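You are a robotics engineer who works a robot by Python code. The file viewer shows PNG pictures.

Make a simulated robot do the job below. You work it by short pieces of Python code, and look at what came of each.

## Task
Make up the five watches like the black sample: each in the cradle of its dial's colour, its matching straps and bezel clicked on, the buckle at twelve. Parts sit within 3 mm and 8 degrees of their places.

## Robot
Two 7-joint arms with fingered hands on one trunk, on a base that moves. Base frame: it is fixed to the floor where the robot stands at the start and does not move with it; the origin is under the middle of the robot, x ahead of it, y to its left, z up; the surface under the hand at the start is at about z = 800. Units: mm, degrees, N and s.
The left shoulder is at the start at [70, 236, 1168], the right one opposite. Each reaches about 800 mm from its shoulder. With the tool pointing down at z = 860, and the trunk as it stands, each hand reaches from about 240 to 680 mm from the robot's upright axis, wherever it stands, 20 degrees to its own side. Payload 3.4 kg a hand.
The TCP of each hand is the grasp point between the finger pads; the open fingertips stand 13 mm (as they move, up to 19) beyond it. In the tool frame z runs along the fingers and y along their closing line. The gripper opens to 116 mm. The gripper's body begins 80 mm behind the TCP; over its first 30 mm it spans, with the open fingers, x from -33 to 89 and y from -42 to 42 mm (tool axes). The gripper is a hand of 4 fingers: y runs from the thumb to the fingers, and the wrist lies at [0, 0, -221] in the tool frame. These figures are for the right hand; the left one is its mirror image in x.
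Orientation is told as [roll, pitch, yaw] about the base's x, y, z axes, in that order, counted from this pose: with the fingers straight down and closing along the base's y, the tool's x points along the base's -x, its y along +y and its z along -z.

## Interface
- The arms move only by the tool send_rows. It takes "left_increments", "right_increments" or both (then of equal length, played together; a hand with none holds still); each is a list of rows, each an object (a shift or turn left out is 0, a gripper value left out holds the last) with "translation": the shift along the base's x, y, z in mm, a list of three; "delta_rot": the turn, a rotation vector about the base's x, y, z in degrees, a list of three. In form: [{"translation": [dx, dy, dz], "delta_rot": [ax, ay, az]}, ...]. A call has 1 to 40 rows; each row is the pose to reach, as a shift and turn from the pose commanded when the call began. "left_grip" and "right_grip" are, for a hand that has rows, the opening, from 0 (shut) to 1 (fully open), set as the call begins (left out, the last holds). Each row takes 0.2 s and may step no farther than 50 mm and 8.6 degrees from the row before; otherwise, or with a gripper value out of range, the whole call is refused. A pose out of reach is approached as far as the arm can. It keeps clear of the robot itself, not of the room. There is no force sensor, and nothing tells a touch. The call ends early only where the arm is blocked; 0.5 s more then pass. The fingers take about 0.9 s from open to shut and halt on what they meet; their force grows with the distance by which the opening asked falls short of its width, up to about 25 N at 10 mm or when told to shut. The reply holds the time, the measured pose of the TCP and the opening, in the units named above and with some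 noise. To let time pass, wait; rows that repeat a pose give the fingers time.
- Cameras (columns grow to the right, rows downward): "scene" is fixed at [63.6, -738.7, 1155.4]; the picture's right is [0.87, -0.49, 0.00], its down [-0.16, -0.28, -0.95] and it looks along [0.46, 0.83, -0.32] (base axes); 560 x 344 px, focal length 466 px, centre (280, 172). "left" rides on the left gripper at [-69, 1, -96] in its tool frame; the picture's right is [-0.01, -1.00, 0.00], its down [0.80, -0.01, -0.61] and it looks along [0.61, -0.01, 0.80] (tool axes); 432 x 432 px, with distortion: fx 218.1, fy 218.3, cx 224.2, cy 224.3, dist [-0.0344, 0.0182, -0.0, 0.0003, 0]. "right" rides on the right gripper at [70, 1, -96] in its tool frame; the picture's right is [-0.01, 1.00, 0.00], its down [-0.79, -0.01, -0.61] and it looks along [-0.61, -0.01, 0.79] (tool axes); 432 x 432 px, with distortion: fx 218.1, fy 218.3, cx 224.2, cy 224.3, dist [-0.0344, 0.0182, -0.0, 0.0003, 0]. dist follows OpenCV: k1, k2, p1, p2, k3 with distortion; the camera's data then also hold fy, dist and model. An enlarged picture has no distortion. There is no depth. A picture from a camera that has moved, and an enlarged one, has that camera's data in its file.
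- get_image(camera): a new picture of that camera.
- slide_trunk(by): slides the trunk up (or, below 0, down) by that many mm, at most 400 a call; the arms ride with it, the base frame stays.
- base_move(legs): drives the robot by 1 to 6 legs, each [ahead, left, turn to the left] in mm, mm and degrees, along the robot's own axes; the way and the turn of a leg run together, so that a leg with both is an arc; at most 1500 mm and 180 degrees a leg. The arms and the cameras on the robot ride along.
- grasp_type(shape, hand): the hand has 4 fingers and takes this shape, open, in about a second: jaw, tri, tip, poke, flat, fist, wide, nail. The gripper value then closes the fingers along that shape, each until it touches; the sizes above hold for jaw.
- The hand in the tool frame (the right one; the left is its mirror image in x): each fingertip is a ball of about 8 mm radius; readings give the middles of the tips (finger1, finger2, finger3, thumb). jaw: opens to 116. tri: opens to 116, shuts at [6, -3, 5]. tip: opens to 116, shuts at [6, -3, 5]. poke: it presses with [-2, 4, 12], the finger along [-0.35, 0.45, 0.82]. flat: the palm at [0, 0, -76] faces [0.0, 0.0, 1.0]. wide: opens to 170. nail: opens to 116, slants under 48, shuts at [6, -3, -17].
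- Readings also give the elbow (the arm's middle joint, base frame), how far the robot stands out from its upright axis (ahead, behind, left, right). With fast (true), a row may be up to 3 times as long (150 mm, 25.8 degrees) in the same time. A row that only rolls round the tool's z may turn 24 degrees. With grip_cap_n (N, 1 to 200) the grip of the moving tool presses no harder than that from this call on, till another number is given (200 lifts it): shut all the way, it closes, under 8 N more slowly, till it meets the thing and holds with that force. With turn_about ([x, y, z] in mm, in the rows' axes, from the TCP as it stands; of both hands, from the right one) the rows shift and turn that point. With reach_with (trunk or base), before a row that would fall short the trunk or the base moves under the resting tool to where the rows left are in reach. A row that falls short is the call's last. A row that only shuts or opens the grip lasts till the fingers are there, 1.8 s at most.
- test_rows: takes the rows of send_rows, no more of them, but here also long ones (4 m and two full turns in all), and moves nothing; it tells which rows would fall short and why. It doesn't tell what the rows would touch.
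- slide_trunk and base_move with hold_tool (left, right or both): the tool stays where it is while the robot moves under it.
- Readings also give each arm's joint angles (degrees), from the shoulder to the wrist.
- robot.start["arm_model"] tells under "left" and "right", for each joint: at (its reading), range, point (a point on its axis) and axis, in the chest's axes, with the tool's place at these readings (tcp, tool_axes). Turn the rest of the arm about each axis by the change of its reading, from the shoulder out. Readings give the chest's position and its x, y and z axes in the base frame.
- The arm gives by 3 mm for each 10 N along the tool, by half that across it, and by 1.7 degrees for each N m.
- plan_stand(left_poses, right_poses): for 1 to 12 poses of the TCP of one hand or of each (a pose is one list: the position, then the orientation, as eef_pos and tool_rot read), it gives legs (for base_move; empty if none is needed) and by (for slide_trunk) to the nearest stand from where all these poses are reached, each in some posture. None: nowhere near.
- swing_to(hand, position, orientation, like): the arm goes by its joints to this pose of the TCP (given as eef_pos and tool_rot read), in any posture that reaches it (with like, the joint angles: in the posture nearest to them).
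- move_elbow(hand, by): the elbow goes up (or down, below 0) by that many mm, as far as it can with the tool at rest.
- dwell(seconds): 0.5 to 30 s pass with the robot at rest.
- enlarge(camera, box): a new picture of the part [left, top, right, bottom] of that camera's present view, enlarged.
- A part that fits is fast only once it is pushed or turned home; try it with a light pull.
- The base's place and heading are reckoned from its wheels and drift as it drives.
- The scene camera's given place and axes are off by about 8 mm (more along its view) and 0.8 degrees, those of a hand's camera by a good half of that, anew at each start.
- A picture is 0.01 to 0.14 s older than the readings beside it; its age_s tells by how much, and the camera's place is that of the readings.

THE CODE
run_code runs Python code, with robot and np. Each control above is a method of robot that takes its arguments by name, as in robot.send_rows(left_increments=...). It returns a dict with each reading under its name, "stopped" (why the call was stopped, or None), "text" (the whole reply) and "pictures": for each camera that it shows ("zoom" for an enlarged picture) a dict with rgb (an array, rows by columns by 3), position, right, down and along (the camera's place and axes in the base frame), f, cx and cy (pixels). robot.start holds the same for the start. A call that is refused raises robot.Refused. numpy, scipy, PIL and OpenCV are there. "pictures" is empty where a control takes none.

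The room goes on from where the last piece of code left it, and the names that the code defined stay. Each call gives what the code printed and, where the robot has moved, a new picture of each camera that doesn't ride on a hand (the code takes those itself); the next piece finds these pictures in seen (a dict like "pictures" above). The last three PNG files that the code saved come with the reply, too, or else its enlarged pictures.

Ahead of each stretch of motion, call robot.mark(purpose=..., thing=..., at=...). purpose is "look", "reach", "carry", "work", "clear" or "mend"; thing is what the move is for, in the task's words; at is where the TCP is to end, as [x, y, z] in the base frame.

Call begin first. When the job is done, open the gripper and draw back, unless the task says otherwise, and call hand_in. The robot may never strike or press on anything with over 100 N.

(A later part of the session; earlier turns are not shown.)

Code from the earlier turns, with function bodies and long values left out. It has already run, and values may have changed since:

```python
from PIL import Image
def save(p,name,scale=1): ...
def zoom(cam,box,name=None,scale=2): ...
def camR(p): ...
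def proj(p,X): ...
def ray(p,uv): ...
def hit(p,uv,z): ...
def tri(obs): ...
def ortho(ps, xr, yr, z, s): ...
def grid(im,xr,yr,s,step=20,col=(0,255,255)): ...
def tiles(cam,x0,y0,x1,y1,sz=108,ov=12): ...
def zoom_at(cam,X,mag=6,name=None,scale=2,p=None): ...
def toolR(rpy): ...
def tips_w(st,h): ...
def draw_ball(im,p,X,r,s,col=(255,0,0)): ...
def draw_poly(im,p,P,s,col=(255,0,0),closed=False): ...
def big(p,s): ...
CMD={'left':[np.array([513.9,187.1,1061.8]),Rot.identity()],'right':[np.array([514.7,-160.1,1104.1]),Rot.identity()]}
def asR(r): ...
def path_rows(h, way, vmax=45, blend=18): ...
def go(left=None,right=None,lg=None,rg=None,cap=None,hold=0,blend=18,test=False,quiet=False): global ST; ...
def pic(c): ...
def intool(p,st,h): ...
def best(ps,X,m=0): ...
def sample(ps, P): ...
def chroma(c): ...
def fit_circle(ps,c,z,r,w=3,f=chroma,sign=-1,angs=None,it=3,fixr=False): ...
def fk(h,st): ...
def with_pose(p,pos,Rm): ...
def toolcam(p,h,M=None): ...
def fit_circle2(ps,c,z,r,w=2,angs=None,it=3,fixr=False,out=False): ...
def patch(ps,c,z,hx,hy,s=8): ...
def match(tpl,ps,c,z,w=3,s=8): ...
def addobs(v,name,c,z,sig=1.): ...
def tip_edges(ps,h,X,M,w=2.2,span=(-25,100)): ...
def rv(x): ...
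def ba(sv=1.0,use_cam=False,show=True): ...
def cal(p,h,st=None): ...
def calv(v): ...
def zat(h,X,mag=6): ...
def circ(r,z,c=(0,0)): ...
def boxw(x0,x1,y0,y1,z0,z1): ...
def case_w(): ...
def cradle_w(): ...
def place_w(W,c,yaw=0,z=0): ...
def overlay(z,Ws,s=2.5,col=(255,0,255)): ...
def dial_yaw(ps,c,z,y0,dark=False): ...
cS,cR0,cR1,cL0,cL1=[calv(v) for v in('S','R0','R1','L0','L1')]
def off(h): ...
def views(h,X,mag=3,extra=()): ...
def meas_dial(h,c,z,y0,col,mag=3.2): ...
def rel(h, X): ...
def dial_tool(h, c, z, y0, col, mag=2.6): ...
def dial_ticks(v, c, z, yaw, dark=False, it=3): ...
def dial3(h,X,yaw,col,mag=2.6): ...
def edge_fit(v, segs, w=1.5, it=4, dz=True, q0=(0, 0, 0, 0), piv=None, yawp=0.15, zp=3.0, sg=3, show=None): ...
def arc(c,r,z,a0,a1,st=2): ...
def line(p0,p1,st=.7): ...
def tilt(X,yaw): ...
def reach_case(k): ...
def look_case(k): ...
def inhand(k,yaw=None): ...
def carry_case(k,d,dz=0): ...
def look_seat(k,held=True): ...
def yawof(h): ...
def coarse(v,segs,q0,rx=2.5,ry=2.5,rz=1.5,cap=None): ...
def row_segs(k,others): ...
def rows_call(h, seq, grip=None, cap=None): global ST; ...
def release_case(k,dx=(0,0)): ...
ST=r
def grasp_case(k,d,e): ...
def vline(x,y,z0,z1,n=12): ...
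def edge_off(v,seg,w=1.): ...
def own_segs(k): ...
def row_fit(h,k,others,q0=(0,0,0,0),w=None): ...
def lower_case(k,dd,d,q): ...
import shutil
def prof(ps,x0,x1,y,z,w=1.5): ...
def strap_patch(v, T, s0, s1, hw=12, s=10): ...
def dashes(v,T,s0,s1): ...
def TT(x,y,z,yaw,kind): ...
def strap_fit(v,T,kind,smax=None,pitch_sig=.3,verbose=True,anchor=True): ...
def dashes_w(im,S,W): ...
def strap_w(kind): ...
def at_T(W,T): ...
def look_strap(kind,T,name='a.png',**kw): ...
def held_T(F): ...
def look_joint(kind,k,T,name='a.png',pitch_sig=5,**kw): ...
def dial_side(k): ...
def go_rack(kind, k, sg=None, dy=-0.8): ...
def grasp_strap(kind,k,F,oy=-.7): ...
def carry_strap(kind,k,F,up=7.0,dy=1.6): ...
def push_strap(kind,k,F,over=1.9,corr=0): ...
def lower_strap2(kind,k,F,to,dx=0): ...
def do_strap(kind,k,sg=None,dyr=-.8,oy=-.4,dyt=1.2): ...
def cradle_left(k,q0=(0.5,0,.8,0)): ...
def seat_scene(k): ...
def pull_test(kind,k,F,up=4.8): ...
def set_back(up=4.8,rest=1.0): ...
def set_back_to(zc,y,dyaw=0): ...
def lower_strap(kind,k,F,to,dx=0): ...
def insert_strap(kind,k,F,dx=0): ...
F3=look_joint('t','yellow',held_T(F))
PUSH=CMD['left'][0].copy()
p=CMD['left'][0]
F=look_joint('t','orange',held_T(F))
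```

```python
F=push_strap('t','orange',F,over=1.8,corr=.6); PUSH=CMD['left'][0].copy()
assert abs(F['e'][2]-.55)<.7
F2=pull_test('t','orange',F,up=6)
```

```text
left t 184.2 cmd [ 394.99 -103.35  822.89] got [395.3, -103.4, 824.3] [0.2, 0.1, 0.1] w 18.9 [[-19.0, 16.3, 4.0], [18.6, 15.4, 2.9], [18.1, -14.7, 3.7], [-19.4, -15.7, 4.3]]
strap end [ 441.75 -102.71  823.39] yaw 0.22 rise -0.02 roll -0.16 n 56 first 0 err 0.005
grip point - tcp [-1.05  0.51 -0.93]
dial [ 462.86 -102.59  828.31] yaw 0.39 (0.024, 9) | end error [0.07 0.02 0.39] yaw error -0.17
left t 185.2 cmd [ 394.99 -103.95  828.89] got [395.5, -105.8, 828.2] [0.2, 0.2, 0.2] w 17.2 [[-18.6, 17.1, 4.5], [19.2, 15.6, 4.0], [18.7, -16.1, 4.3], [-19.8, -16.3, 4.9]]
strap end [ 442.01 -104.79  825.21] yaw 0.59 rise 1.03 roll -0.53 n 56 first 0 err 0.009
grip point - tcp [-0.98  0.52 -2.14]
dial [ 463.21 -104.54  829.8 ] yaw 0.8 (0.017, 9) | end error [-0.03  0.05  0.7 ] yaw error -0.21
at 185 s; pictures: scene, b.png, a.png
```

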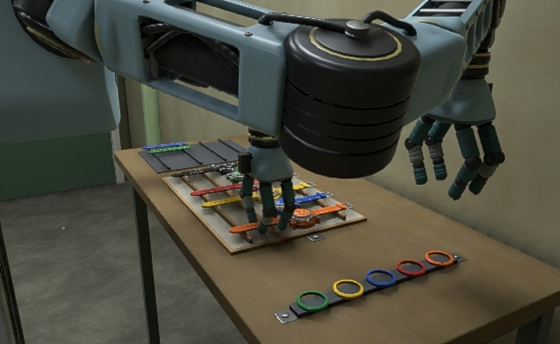

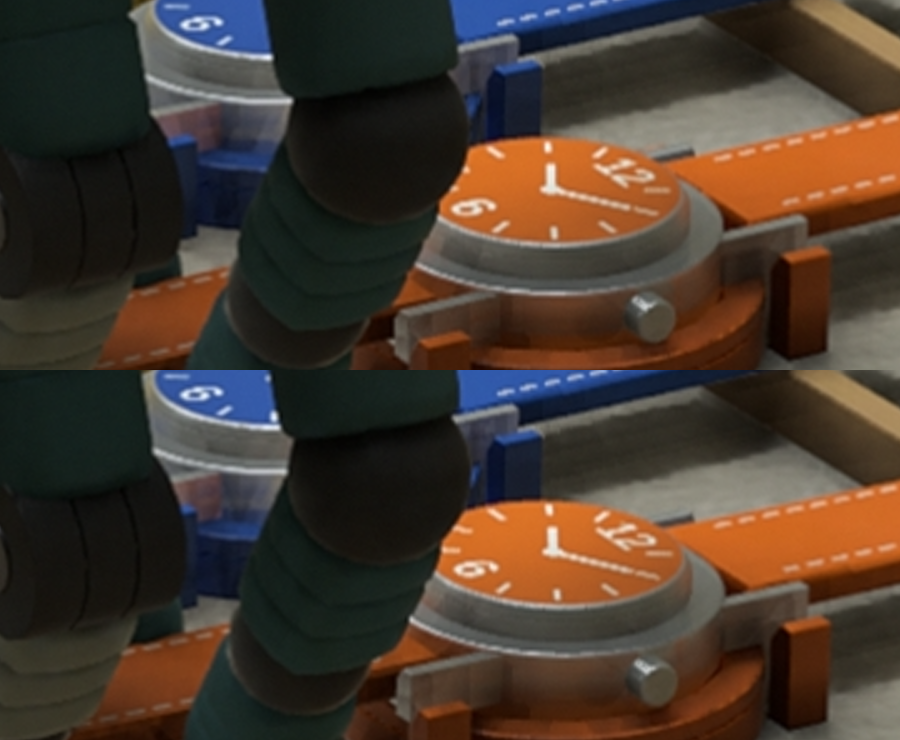

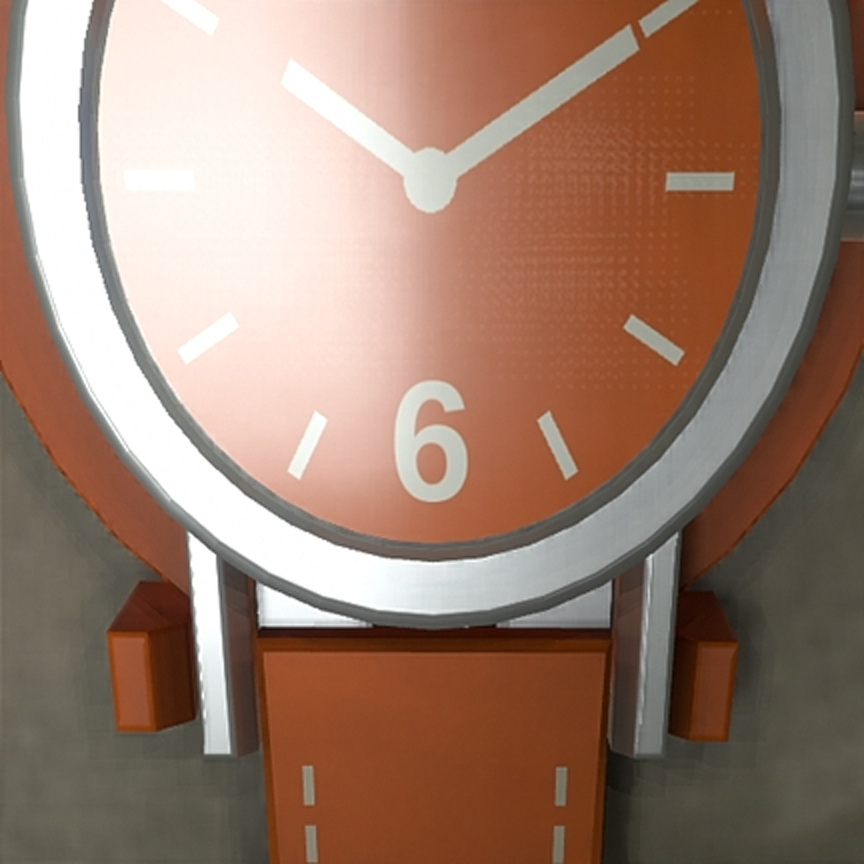

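```python
set_back_to(PUSH[2]+1.2,PUSH[1]+.2); F3=look_joint('t','orange',held_T(F))
assert abs(F3['rise'])<.4
F=do_strap('t','green',47.9,dyr=0,oy=-.8,dyt=1.0)
F=insert_strap('t','green',F,dx=-.6); PUSH=CMD['left'][0].copy()
F2=pull_test('t','green',F,up=6)
```

```text
left t 186.0 cmd [ 394.99 -103.15  824.09] got [395.1, -104.5, 824.5] [0.2, 0.1, 0.1] w 17.2 [[-18.6, 17.1, 4.5], [19.2, 15.6, 4.0], [18.7, -16.1, 4.3], [-19.8, -16.3, 4.9]]
strap end [ 441.35 -103.78  822.86] yaw 0.28 rise -0.03 roll -0.14 n 56 first 0 err 0.008
grip point - tcp [-1.25  0.48 -1.66]
dial [ 462.49 -103.65  827.81] yaw 0.45 (0.019, 9) | end error [0.03 0.03 0.35] yaw error -0.17
left t 187.5 cmd [ 394.99 -103.15  838.09] got [394.8, -103.4, 836.2] [0.2, 0.1, 0.1] w 23.8 [[-19.3, 20.0, 5.4], [18.9, 19.9, 5.1], [19.0, -19.6, 4.7], [-18.4, -20.1, 4.4]]
left t 191.9 cmd [396.54 446.84 833.5 ] got [397.9, 446.6, 836.0] [0.2, 0.1, 0.1] w 23.8 [[-19.3, 20.0, 5.4], [18.9, 19.9, 5.1], [19.0, -19.6, 4.7], [-18.4, -20.1, 4.4]]
strap end [445.94 445.64 817.92] yaw 0.06 rise 0.06 roll -0.19 n 56 first 0 err 0.009
grip point - tcp [  0.14  -1.01 -18.03]
left t 193.2 cmd [396.69 445.02 817.77] got [397.3, 444.4, 818.5] [0.1, 0.2, 0.1] w 23.8 [[-19.3, 20.0, 5.4], [18.9, 19.9, 5.1], [18.7, -18.4, 5.2], [-18.4, -20.1, 4.4]]
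strap end [445.29 445.8  817.14] yaw -0.05 rise 0.06 roll -0.10 n 56 first 0 err 0.008
grip point - tcp [ 0.09  1.44 -1.31]
left t 193.9 cmd [396.69 445.74 817.77] got [397.3, 445.5, 816.7] [0.2, 0.2, 0.1] w 20.4 [[-19.4, 15.9, 4.2], [18.8, 15.8, 3.8], [18.8, -15.2, 4.7], [-18.5, -15.7, 5.1]]
strap end [445.69 444.86 816.76] yaw -0.71 rise -0.34 roll -0.36 n 56 first 0 err 0.009
grip point - tcp [ 0.49 -0.05 -0.22]
12 every row is in reach
left fingertips at the last pose, as now bent (base frame): [[412.0, 169.0, 826.0], [374.0, 168.0, 826.0], [375.0, 137.0, 826.0], [413.0, 137.0, 826.0]]
left t 197.5 cmd [393.18 153.18 830.15] got [393.5, 152.6, 829.0] [0.0, 0.2, 1.7] w 20.2 [[-19.4, 15.9, 4.2], [18.8, 15.8, 3.8], [18.8, -15.2, 4.7], [-18.5, -15.7, 5.1]]
strap end [442.06 153.3  828.9 ] yaw 0.92 rise -0.29 roll -0.15 n 56 first 0 err 0.006
grip point - tcp [ 0.66 -0.07 -0.34]
dial [463.54 152.26 827.83] yaw 1.02 (0.017, 9) | end error [-0.3   1.42  6.37] yaw error -0.10
left t 198.5 cmd [392.9  151.75 826.33] got [392.4, 151.9, 825.3] [0.0, 0.2, 1.7] w 20.1 [[-19.4, 15.9, 4.2], [18.8, 15.8, 3.8], [18.8, -15.2, 4.7], [-18.5, -15.7, 5.1]]
strap end [440.96 152.74 825.18] yaw 1.02 rise -0.31 roll 0.15 n 56 first 0 err 0.007
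grip point - tcp [ 0.67 -0.01 -0.38]
dial [463.12 152.54 826.8 ] yaw 1.03 (0.009, 9) | end error [-0.99  0.61  3.69] yaw error -0.01
left t 199.2 cmd [393.5  151.38 820.89] got [393.1, 149.6, 821.7] [0.0, 0.1, 1.7] w 20.1 [[-19.4, 15.9, 4.2], [18.8, 15.8, 3.8], [18.8, -15.2, 4.7], [-19.0, -16.2, 3.2]]
strap end [441.81 151.09 822.34] yaw 1.49 rise -0.08 roll -0.11 n 56 first 0 err 0.007
grip point - tcp [0.82 0.24 0.57]
dial [462.91 151.43 827.27] yaw 1.01 (0.014, 9) | end error [0.06 0.03 0.37] yaw error 0.48
left t 200.2 cmd [393.5  150.78 826.89] got [393.6, 149.9, 826.4] [0.1, 0.2, 1.8] w 18.0 [[-19.4, 15.9, 4.2], [18.8, 15.8, 3.8], [18.8, -15.2, 4.7], [-18.5, -16.1, 3.2]]
strap end [442.23 151.58 824.99] yaw 1.56 rise 0.99 roll 0.58 n 56 first 0 err 0.006
grip point - tcp [ 0.75  0.37 -0.58]
dial [463.42 151.99 829.65] yaw 1.18 (0.015, 9) | end error [-0.02  0.02  0.64] yaw error 0.38
at 200 s; pictures: scene, c.png, b.png, a.png
```

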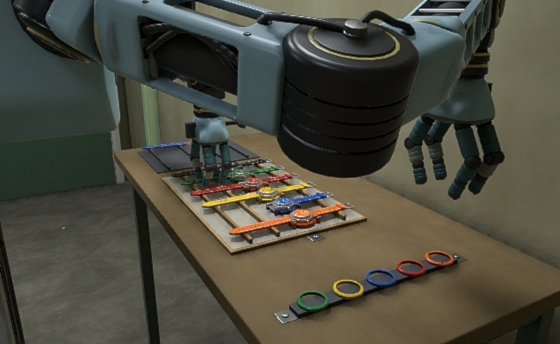

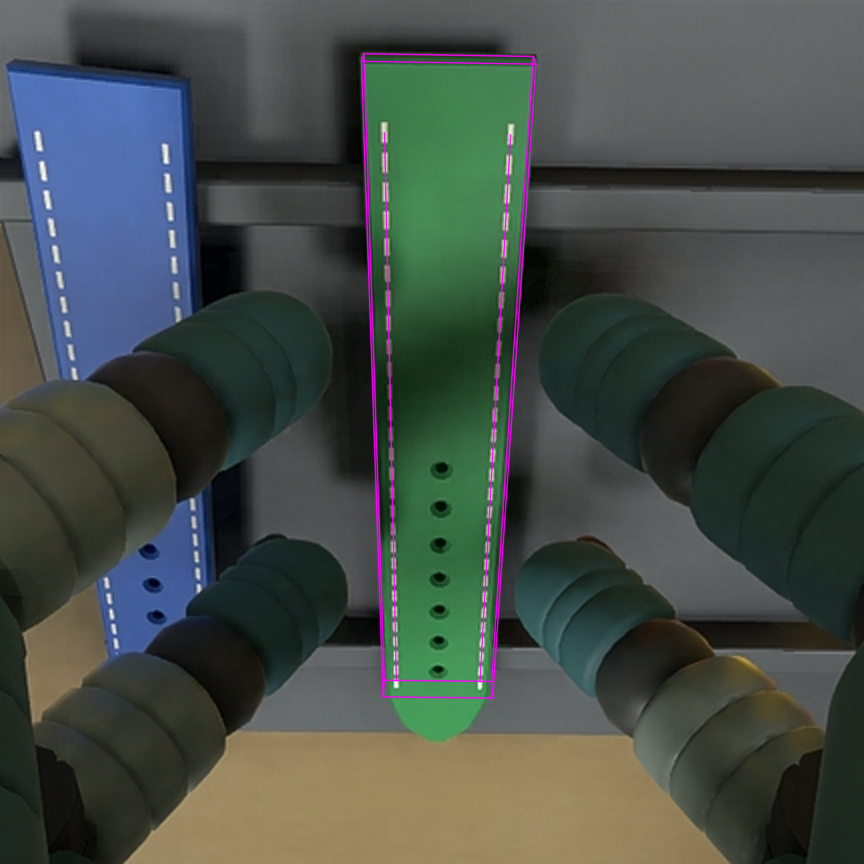

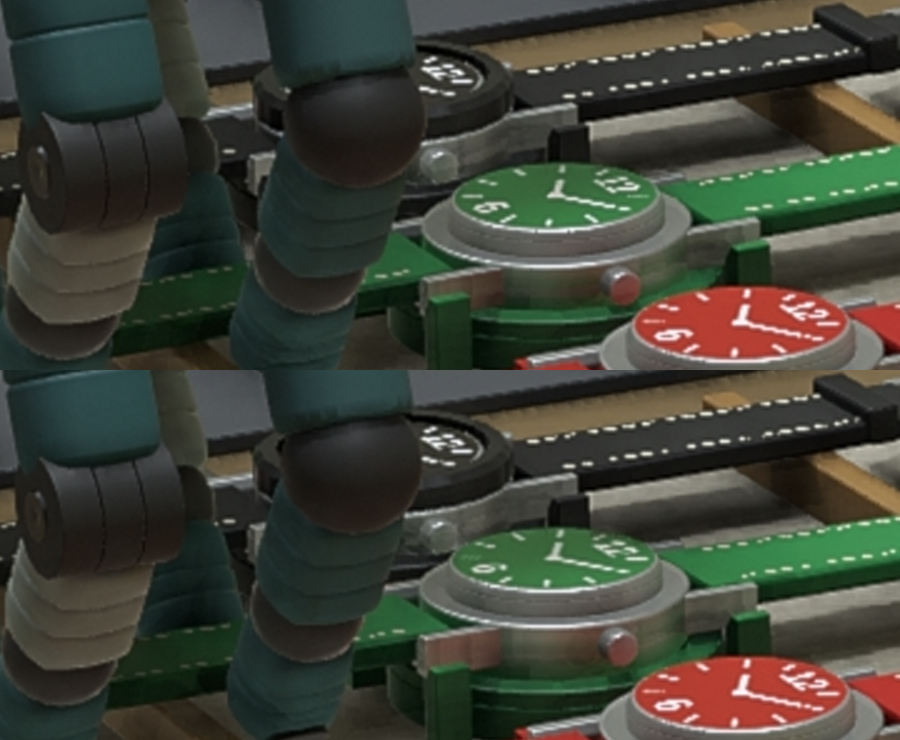

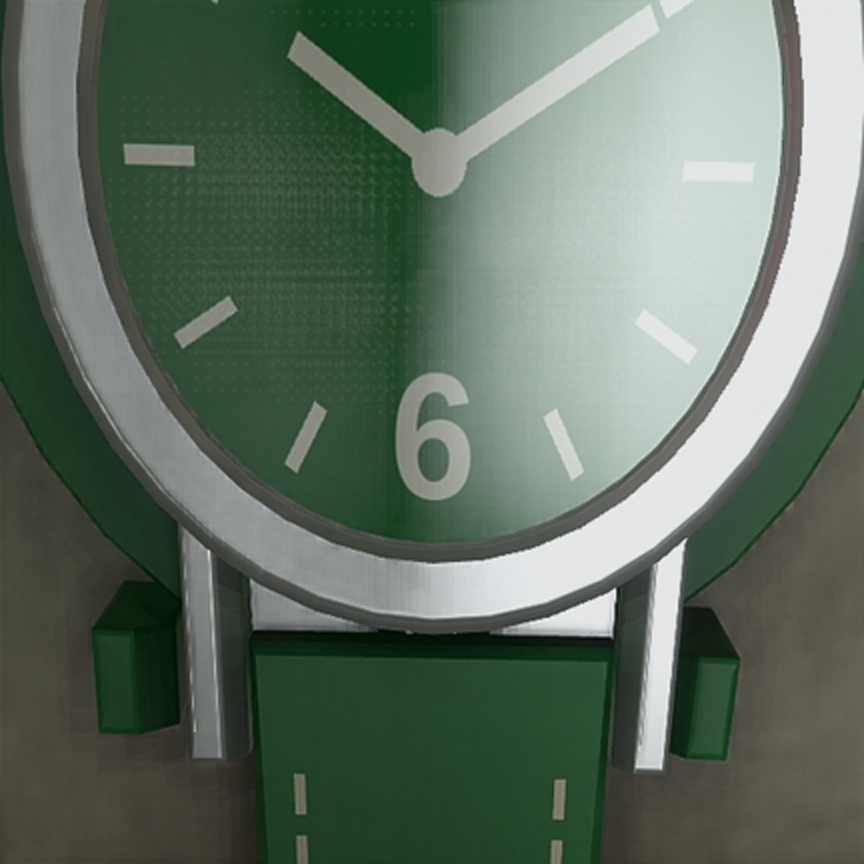

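```python
set_back_to(PUSH[2]+1.2,PUSH[1]+1.3,-.9); F3=look_joint('t','green',held_T(F))
assert abs(F3['rise'])<.4
F=do_strap('t','blue',47.7,dyr=0,oy=0,dyt=.8)
F=insert_strap('t','blue',F,dx=-.5); PUSH=CMD['left'][0].copy()
F2=pull_test('t','blue',F,up=6)
```

```text
left t 200.8 cmd [393.5  152.68 822.09] got [393.4, 153.6, 823.8] [0.0, 0.2, 0.9] w 17.6 [[-19.4, 15.9, 4.2], [18.8, 15.8, 3.8], [18.8, -15.2, 4.7], [-18.5, -16.1, 3.2]]
strap end [441.97 154.14 823.28] yaw 0.39 rise -0.04 roll -0.04 n 56 first 0 err 0.006
grip point - tcp [ 0.67  0.21 -0.55]
dial [463.07 154.1  828.24] yaw 0.01 (0.011, 9) | end error [0.07 0.05 0.34] yaw error 0.38
left t 202.3 cmd [393.5  152.68 836.09] got [393.3, 152.8, 835.8] [0.0, 0.3, 0.9] w 24.6 [[-19.6, 18.3, 4.6], [19.2, 18.8, 3.8], [18.3, -19.4, 4.0], [-19.0, -18.9, 4.2]]
left t 205.4 cmd [394.83 490.82 833.5 ] got [394.0, 491.7, 832.7] [0.0, -0.2, -4.8] w 25.9 [[-18.7, 19.4, 4.1], [19.2, 20.3, 3.6], [18.3, -19.4, 4.0], [-18.7, -19.8, 4.7]]
strap end [443.49 486.24 816.38] yaw -4.83 rise 0.08 roll -0.14 n 56 first 0 err 0.010
grip point - tcp [  1.96  -1.44 -16.25]
left t 206.6 cmd [396.79 489.38 819.55] got [397.2, 488.3, 818.2] [0.0, -0.2, -4.7] w 25.9 [[-18.7, 19.4, 4.1], [19.2, 20.3, 3.6], [18.3, -19.4, 4.0], [-18.7, -19.8, 4.7]]
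strap end [443.07 485.39 815.8 ] yaw -4.87 rise 0.09 roll -0.10 n 56 first 0 err 0.009
grip point - tcp [-1.66  1.14 -2.32]
left t 207.8 cmd [396.79 489.95 819.55] got [396.7, 488.3, 818.5] [0.0, -0.2, -4.8] w 19.9 [[-18.3, 15.1, 3.9], [19.2, 14.9, 4.0], [18.8, -16.1, 4.1], [-18.9, -17.0, 3.8]]
strap end [442.97 483.55 816.86] yaw -5.45 rise 0.13 roll -0.95 n 56 first 0 err 0.008
grip point - tcp [-1.21 -0.23 -1.53]
17 every row is in reach
left fingertips at the last pose, as now bent (base frame): [[414.0, -23.0, 827.0], [376.0, -23.0, 827.0], [376.0, -54.0, 827.0], [414.0, -55.0, 827.0]]
left t 212.4 cmd [395.23 -37.68 832.06] got [395.3, -37.4, 831.2] [0.1, 0.2, 0.1] w 19.8 [[-18.3, 15.1, 3.9], [19.2, 14.9, 4.0], [18.8, -16.1, 4.1], [-18.9, -17.0, 3.8]]
strap end [442.12 -38.26 829.22] yaw -0.68 rise 0.27 roll -0.89 n 56 first 0 err 0.006
grip point - tcp [-0.88 -0.29 -1.75]
dial [462.96 -39.29 828.27] yaw -0.42 (0.018, 9) | end error [0.32 0.88 6.25] yaw error -0.26
left t 213.6 cmd [394.4  -38.55 828.36] got [394.5, -40.0, 827.3] [0.2, 0.2, 0.0] w 18.0 [[-18.8, 16.1, 4.0], [18.9, 15.9, 3.7], [19.3, -15.0, 3.1], [-19.1, -15.4, 3.9]]
strap end [441.31 -40.05 824.96] yaw -0.28 rise 0.46 roll -0.06 n 56 first 0 err 0.007
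grip point - tcp [-0.89  0.18 -1.96]
dial [462.32 -40.45 827.45] yaw -0.25 (0.011, 9) | end error [0.16 0.3  2.81] yaw error -0.03
left t 214.1 cmd [394.31 -38.73 823.81] got [394.9, -38.5, 825.9] [0.2, 0.1, 0.0] w 18.1 [[-18.8, 16.1, 4.0], [18.9, 15.9, 3.7], [19.3, -15.0, 3.1], [-19.1, -15.4, 3.9]]
strap end [441.73 -38.23 823.8 ] yaw -0.27 rise 0.07 roll 0.53 n 56 first 0 err 0.006
grip point - tcp [-0.87  0.49 -2.05]
dial [462.93 -38.62 828.65] yaw -0.71 (0.013, 9) | end error [-0.04  0.13  0.45] yaw error 0.44
left t 215.0 cmd [394.31 -39.33 829.81] got [393.1, -39.9, 830.4] [0.1, 0.2, 0.1] w 18.0 [[-18.8, 16.1, 4.0], [18.9, 15.9, 3.7], [19.3, -15.0, 3.1], [-19.1, -15.4, 3.9]]
strap end [439.95 -39.26 826.9 ] yaw 0.33 rise 1.50 roll 0.40 n 56 first 0 err 0.007
grip point - tcp [-0.83  0.37 -2.25]
dial [461.16 -39.27 831.22] yaw 0.0 (0.016, 9) | end error [-0.03  0.01  0.99] yaw error 0.33
at 215 s; pictures: scene, c.png, b.png, a.png
```

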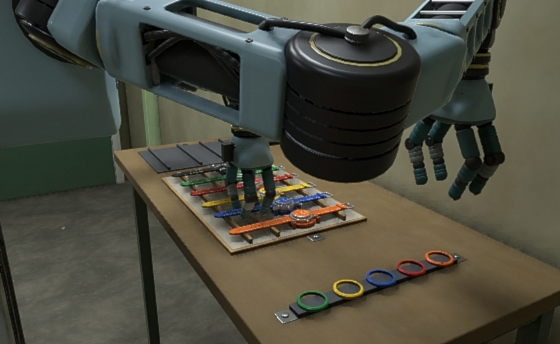

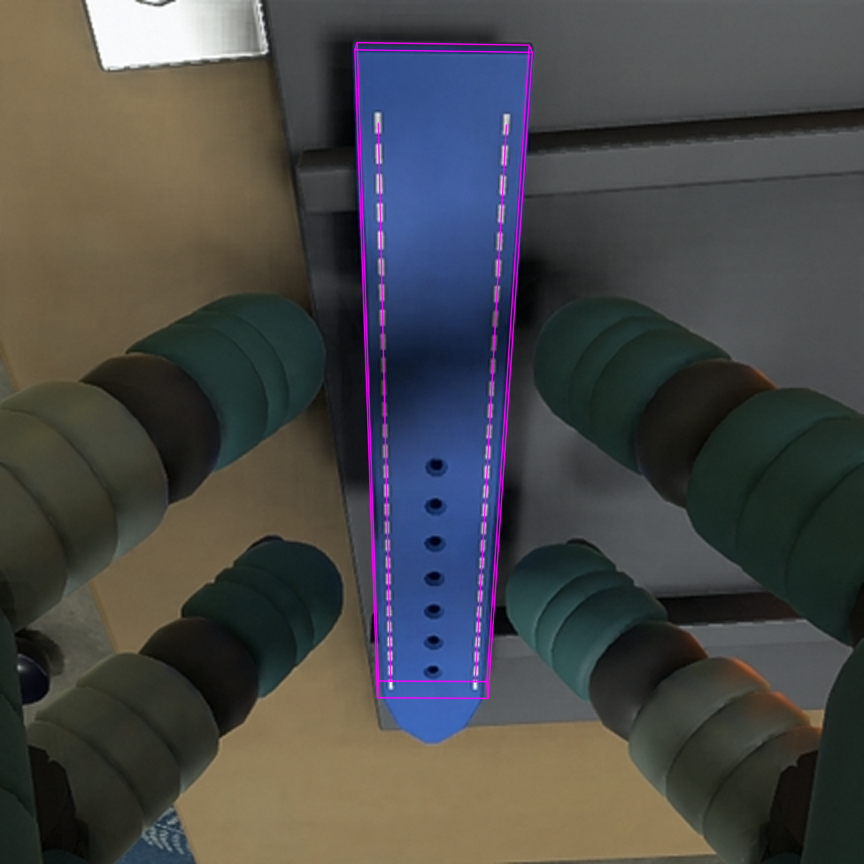

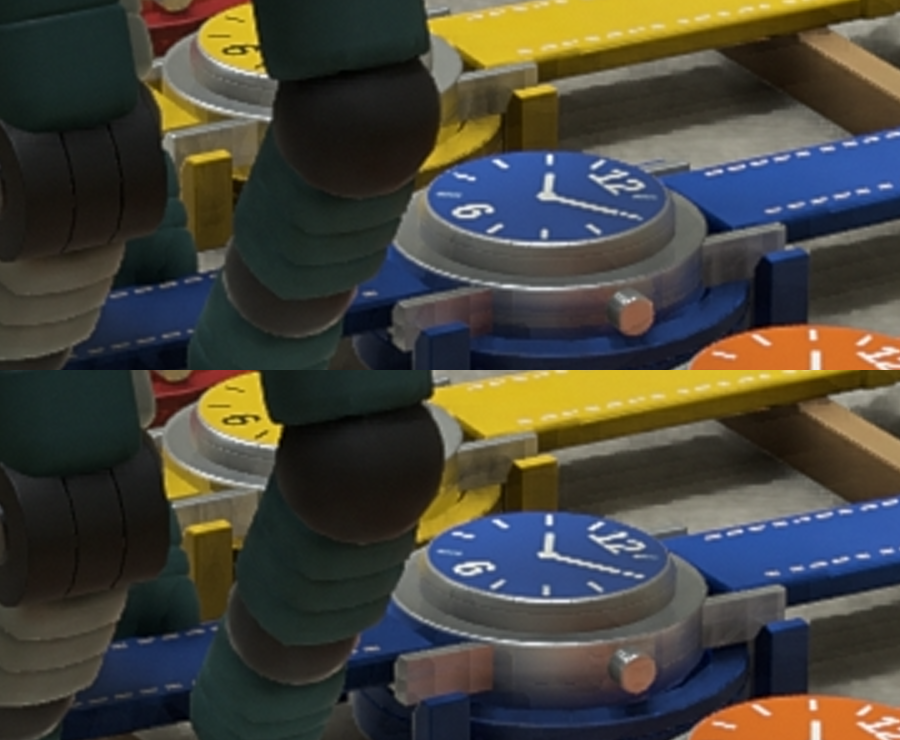

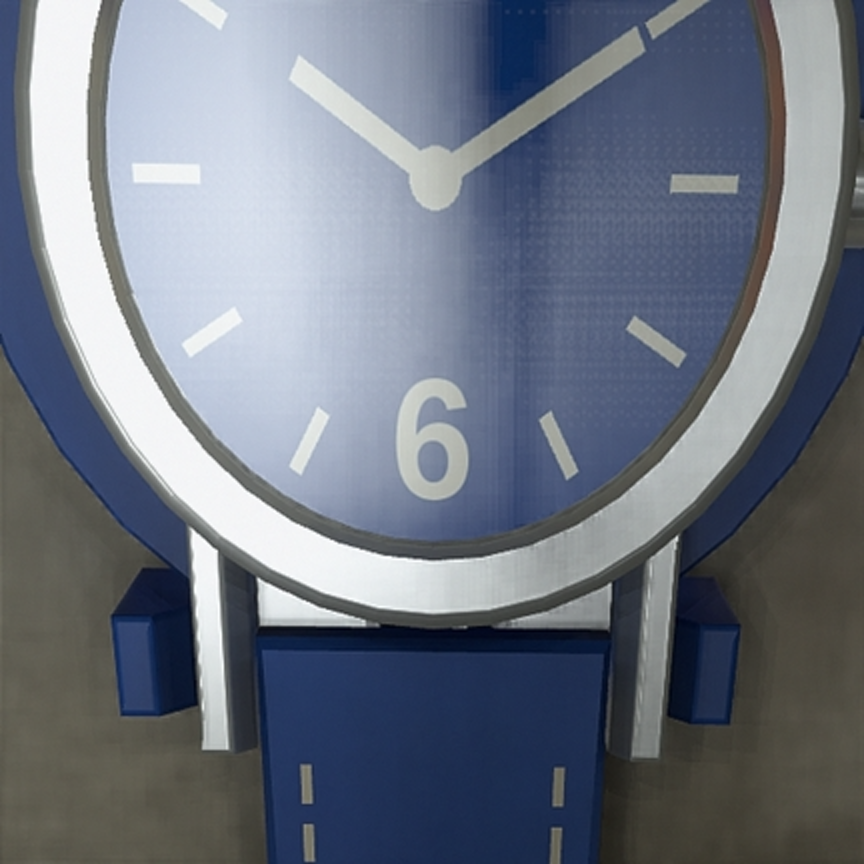

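```python
set_back_to(PUSH[2]+.6,PUSH[1]); F3=look_joint('t','blue',held_T(F))
assert abs(F3['rise'])<.4
p=CMD['left'][0]
robot.mark(purpose='clear',thing='blue pointed strap',at=(p+[0,0,14]).tolist())
rows_call('left',[(p,None),(p+[0,0,3],None),(p+[0,0,14],None)],grip=26/116)
BZ0={'orange':574.3,'red':518.5,'blue':463,'yellow':407,'green':351}
for k,x in BZ0.items():
    if k!='green': print(k,fit_circle(cR0[1:],(x,-312),813,20.2,w=2))
robot.mark(purpose='reach',thing='orange bezel',at=[574.3,-312,815])
p=CMD['left'][0]
wl=[(p+[4,12,45],None),([470,430,960],0)]; wr=[([572,-314,870],0),([574.6,-312,827],0,20)]
r=go(left=wl,right=wr,test=True); assert 'every row' in r['text']
go(left=wl,right=wr)
z=zat('right',[574.3,-312,812],2.8); save(z,'a.png',2.2); BV=[z]
save(zat('scene',[380,-312,812],6),'b.png',2.5)
save(zat('scene',[455,20,820],3.3),'c.png',2.5)
```

```text
left t 215.6 cmd [394.31 -38.73 824.41] got [394.6, -40.8, 824.9] [0.2, 0.1, 0.0] w 18.0 [[-18.8, 16.1, 4.0], [18.9, 15.9, 3.7], [19.3, -15.0, 3.1], [-19.1, -15.4, 3.9]]
strap end [441.46 -40.59 822.56] yaw -0.15 rise 0.15 roll 0.20 n 56 first 0 err 0.006
grip point - tcp [-0.84  0.34 -2.22]
dial [462.61 -40.81 827.44] yaw -0.51 (0.018, 9) | end error [0.02 0.03 0.42] yaw error 0.36
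left t 217.6 cmd [394.31 -38.73 838.41] got [394.7, -38.2, 837.6] [0.1, 0.2, 0.0] w 27.3 [[-18.8, 20.6, 5.7], [19.3, 21.3, 5.1], [19.0, -21.0, 3.5], [-18.9, -20.9, 4.0]]
orange (array([ 574.67, -312.24]), np.float64(20.22515684260951), np.float64(0.1088688738771495))
red (array([ 518.53, -312.17]), np.float64(20.24838038441903), np.float64(0.13638608534829544))
blue (array([ 462.86, -312.26]), np.float64(20.081030080473976), np.float64(0.09814331854414071))
yellow (array([ 407.1 , -312.27]), np.float64(20.12806549079607), np.float64(0.08475474864335553))
13 every row is in reach
left fingertips at the last pose, as now bent (base frame): [[489.0, 450.0, 954.0], [451.0, 450.0, 954.0], [451.0, 408.0, 955.0], [489.0, 408.0, 955.0]]
right fingertips at the last pose, as now bent (base frame): [[555.0, -284.0, 823.0], [593.0, -284.0, 823.0], [593.0, -340.0, 823.0], [555.0, -340.0, 823.0]]
left t 221.2 cmd [470. 430. 960.] got [470.1, 428.6, 959.3] [0.1, 0.2, 0.0] w 27.4 [[-18.8, 20.6, 5.7], [19.3, 21.3, 5.1], [19.0, -21.0, 3.5], [-18.9, -20.9, 4.0]]
right t 221.2 cmd [ 574.6 -312.   827. ] got [574.7, -311.6, 827.7] [0.0, 0.1, -0.2] w 39.3 [[19.4, 28.1, 4.9], [-19.8, 28.5, 5.0], [-18.9, -28.3, 5.3], [19.4, -28.1, 5.3]]
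at 221 s; pictures: scene, a.png, b.png, c.png
```

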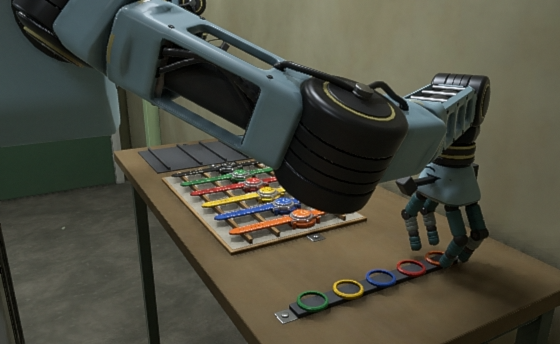

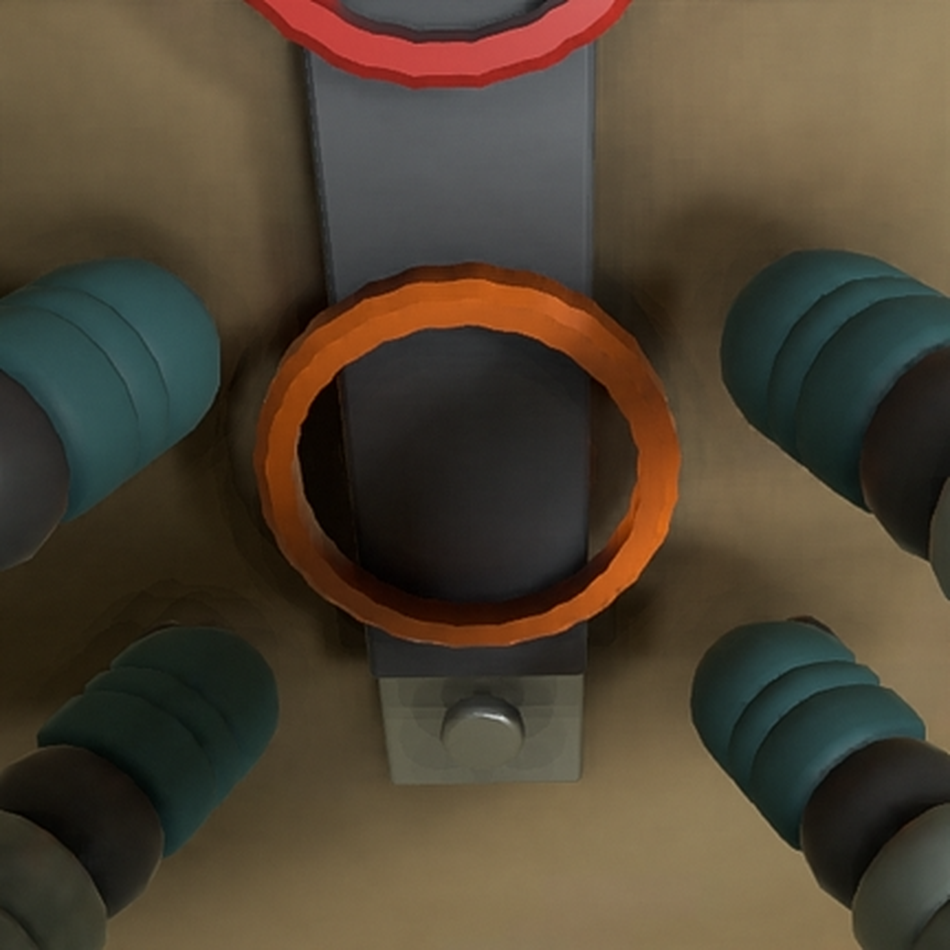

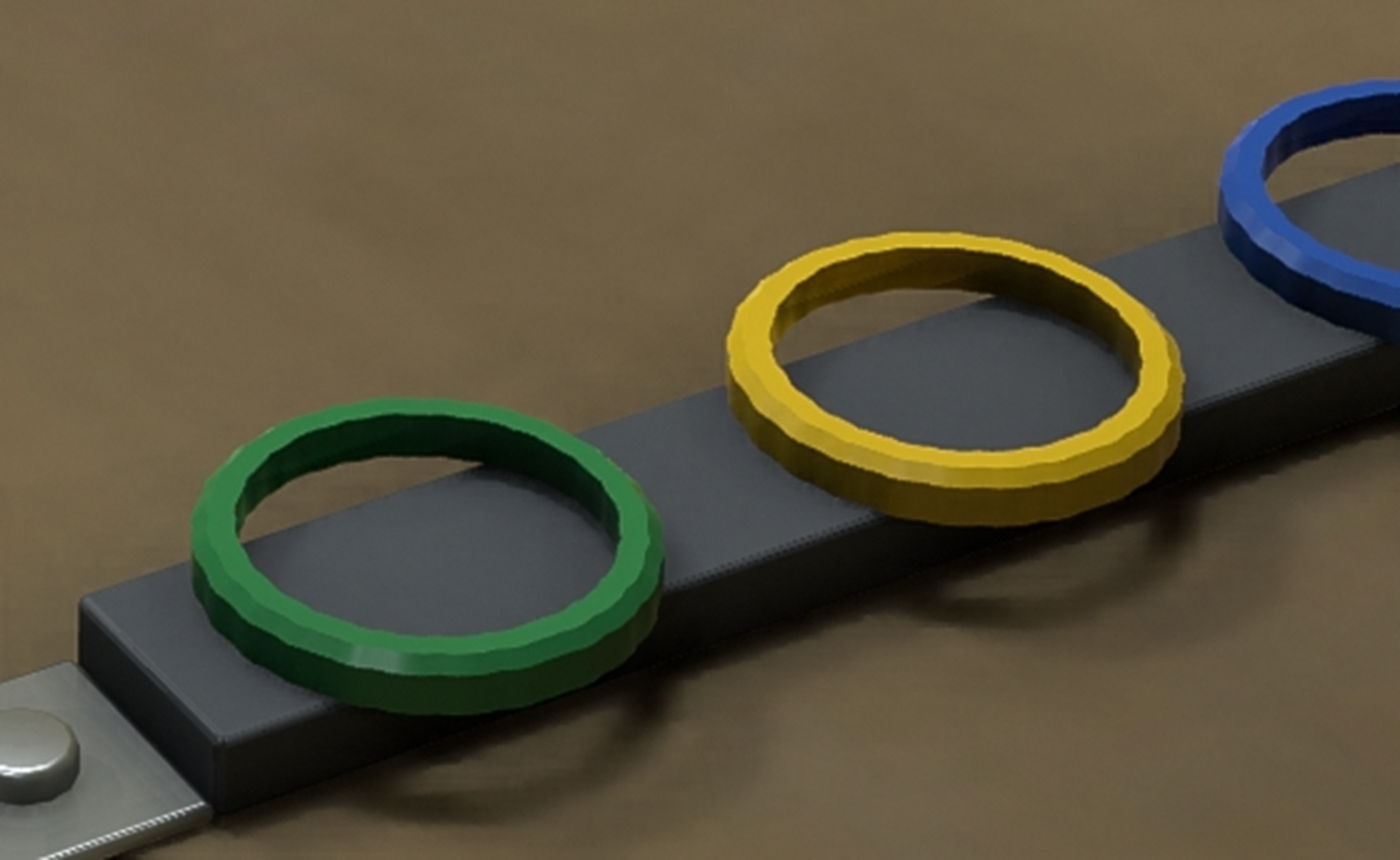

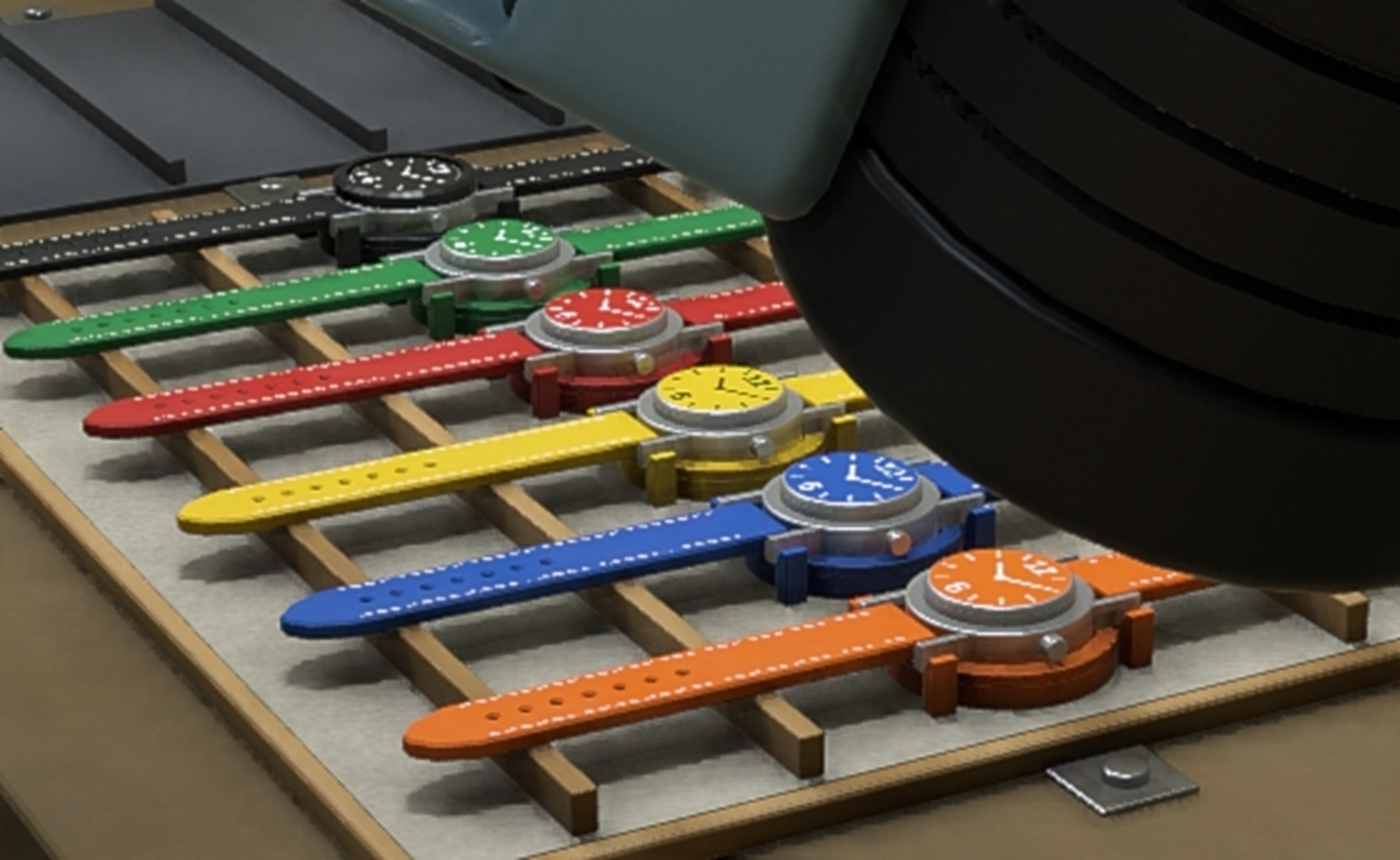

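```python
zs=zat('scene',[380,-312,812],6)
for z in(812,813,814):
    print(z,'inner top: scene',fit_circle2([zs],(407+(813-z)*1.0,-312+(813-z)*1.24),z,16.3,w=1.3),'R0',fit_circle2(cR0[1:],(407,-312.2),z,16.3,w=1))
def bez_w(c,zt,ri=16.3): return [circ(ri,zt,c),circ(18.7,zt,c),circ(20.1,zt-1.3,c),circ(20.1,zt-5,c),circ(ri,zt-5,c)]
Image.fromarray(overlay(zs,bez_w((407.1,-312.25),813)+bez_w((351.3,-312.25),813),3)).save('a.png')
print(fit_circle2(BV,(574.6,-312),814,16.3,w=2))
```

```text
812 inner top: scene (array([ 407.72, -312.15]), 16.47, 0.087, 120) R0 (array([ 406.91, -313.31]), 16.46, 0.055, 120)
813 inner top: scene (array([ 406.73, -313.39]), 16.43, 0.088, 120) R0 (array([ 407.02, -312.9 ]), 16.41, 0.054, 120)
814 inner top: scene (array([ 405.74, -314.63]), 16.38, 0.092, 120) R0 (array([ 407.12, -312.49]), 16.37, 0.056, 120)
(array([ 574.34, -312.79]), 16.52, 0.077, 110)
at 221 s; pictures: a.png
```

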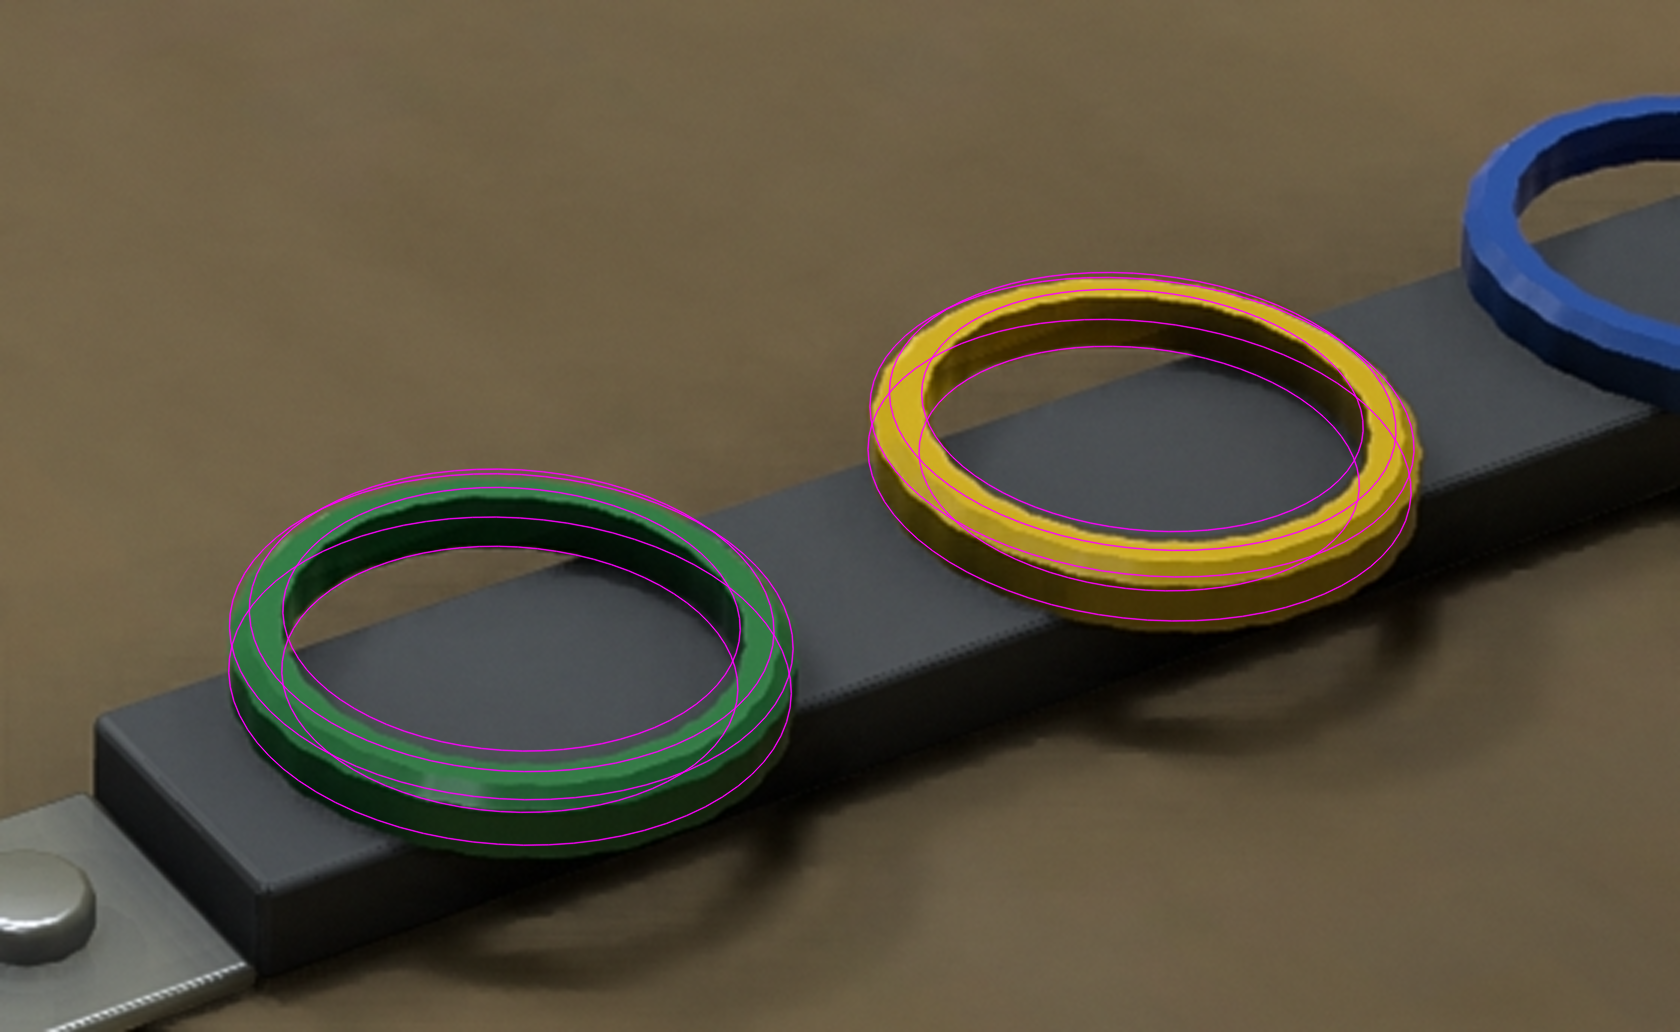

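```python
RI=16.43
BZ={k:np.array([x,-313.0,812.7]) for k,x in {'orange':574.6,'red':518.7,'blue':462.9,'yellow':407.0,'green':351.1}.items()}
def ring3(X,v=None,angs=None,name='a.png',rx=3.5,rz=2.5):
    X=np.array(X,float); v=v or views('right',X,2.8); o=v[0]['position']
    segs=[arc(X,RI,X[2],0,360,2),arc(X,20.2,X[2]-5,150,210,2)]
    q=coarse(v,segs,(0,0,0),rx,rx,rz); X=X+q[:3]
    for _ in range(2):
        c,r,err,n=fit_circle2(v,X,X[2],RI,w=.55,angs=angs); X=o+(np.array([*c,X[2]])-o)*RI/r
    if name: Image.fromarray(overlay(v[0],[circ(RI,X[2],X),circ(20.2,X[2]-5,X)],2)).save(name)
    e=X-v[0]['tcp']; print('ring top',X,'rel',e,'err',err,n); return X,e,v
X,e,v=ring3(BZ['orange']+[0,0,1.3])
def grasp_ring(k,X,e):
    p=CMD['right'][0]; c=np.array([e[0]+.3,e[1],0]); dz=e[2]+1.9
    rows_call('right',[(p+c+[0,0,dz*.3],0),(p+c+[0,0,dz*.75],0),(p+c+[0,0,dz],0)],grip=35/116)
    X,e,v=ring3(X)
    assert -2.9<e[2]<-.3 and np.abs(e[:2]).max()<2.2,'off'
    p=CMD['right'][0]
    rows_call('right',[(p+[.5*(e[0]+.3),.5*e[1],0],0)]*2,grip=22/116,cap=4)
    X,e,v=ring3(X); return X,e
X,e=grasp_ring('orange',X,e); shutil.copy('a.png','c.png')
robot.mark(purpose='carry',thing='orange bezel',at=[462.7,-103.1,832])
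p=CMD['right'][0]; rows_call('right',[(p+[0,0,z],0) for z in(4,11,16)])
X,e,v=ring3(np.array(ST['right_eef_pos'])+e); save(zat('scene',X),'b.png',2.5)
```

```text
ring top [ 573.99 -312.76  814.62] rel [ -0.71  -1.16 -13.08] err 0.089 107
right t 222.2 cmd [ 574.19 -313.16  815.82] got [574.0, -313.2, 817.0] [0.0, 0.1, -0.3] w 33.7 [[19.2, 25.3, 5.1], [-19.1, 25.7, 4.7], [-19.6, -24.6, 5.3], [19.1, -26.7, 4.5]]
ring top [ 574.19 -312.96  814.75] rel [ 0.19  0.24 -2.25] err 0.057 108
right t 223.4 cmd [ 574.44 -313.04  815.82] got [574.3, -313.3, 817.0] [0.0, 0.1, -0.3] w 22.3 [[18.7, 18.7, 4.7], [-19.0, 19.2, 4.1], [-19.3, -19.5, 5.0], [18.0, -18.6, 5.0]]
ring top [ 573.63 -313.3   814.69] rel [-0.67  0.   -2.31] err 0.052 106
right t 224.5 cmd [ 574.44 -313.04  831.82] got [573.7, -312.4, 831.4] [0.0, 0.1, -0.2] w 21.6 [[18.9, 20.2, 4.5], [-19.5, 19.3, 5.6], [-19.4, -19.2, 4.7], [18.0, -18.6, 5.0]]
ring top [ 572.74 -312.07  829.49] rel [-0.96  0.33 -1.91] err 0.054 102
at 225 s; pictures: scene, c.png, a.png, b.png
```

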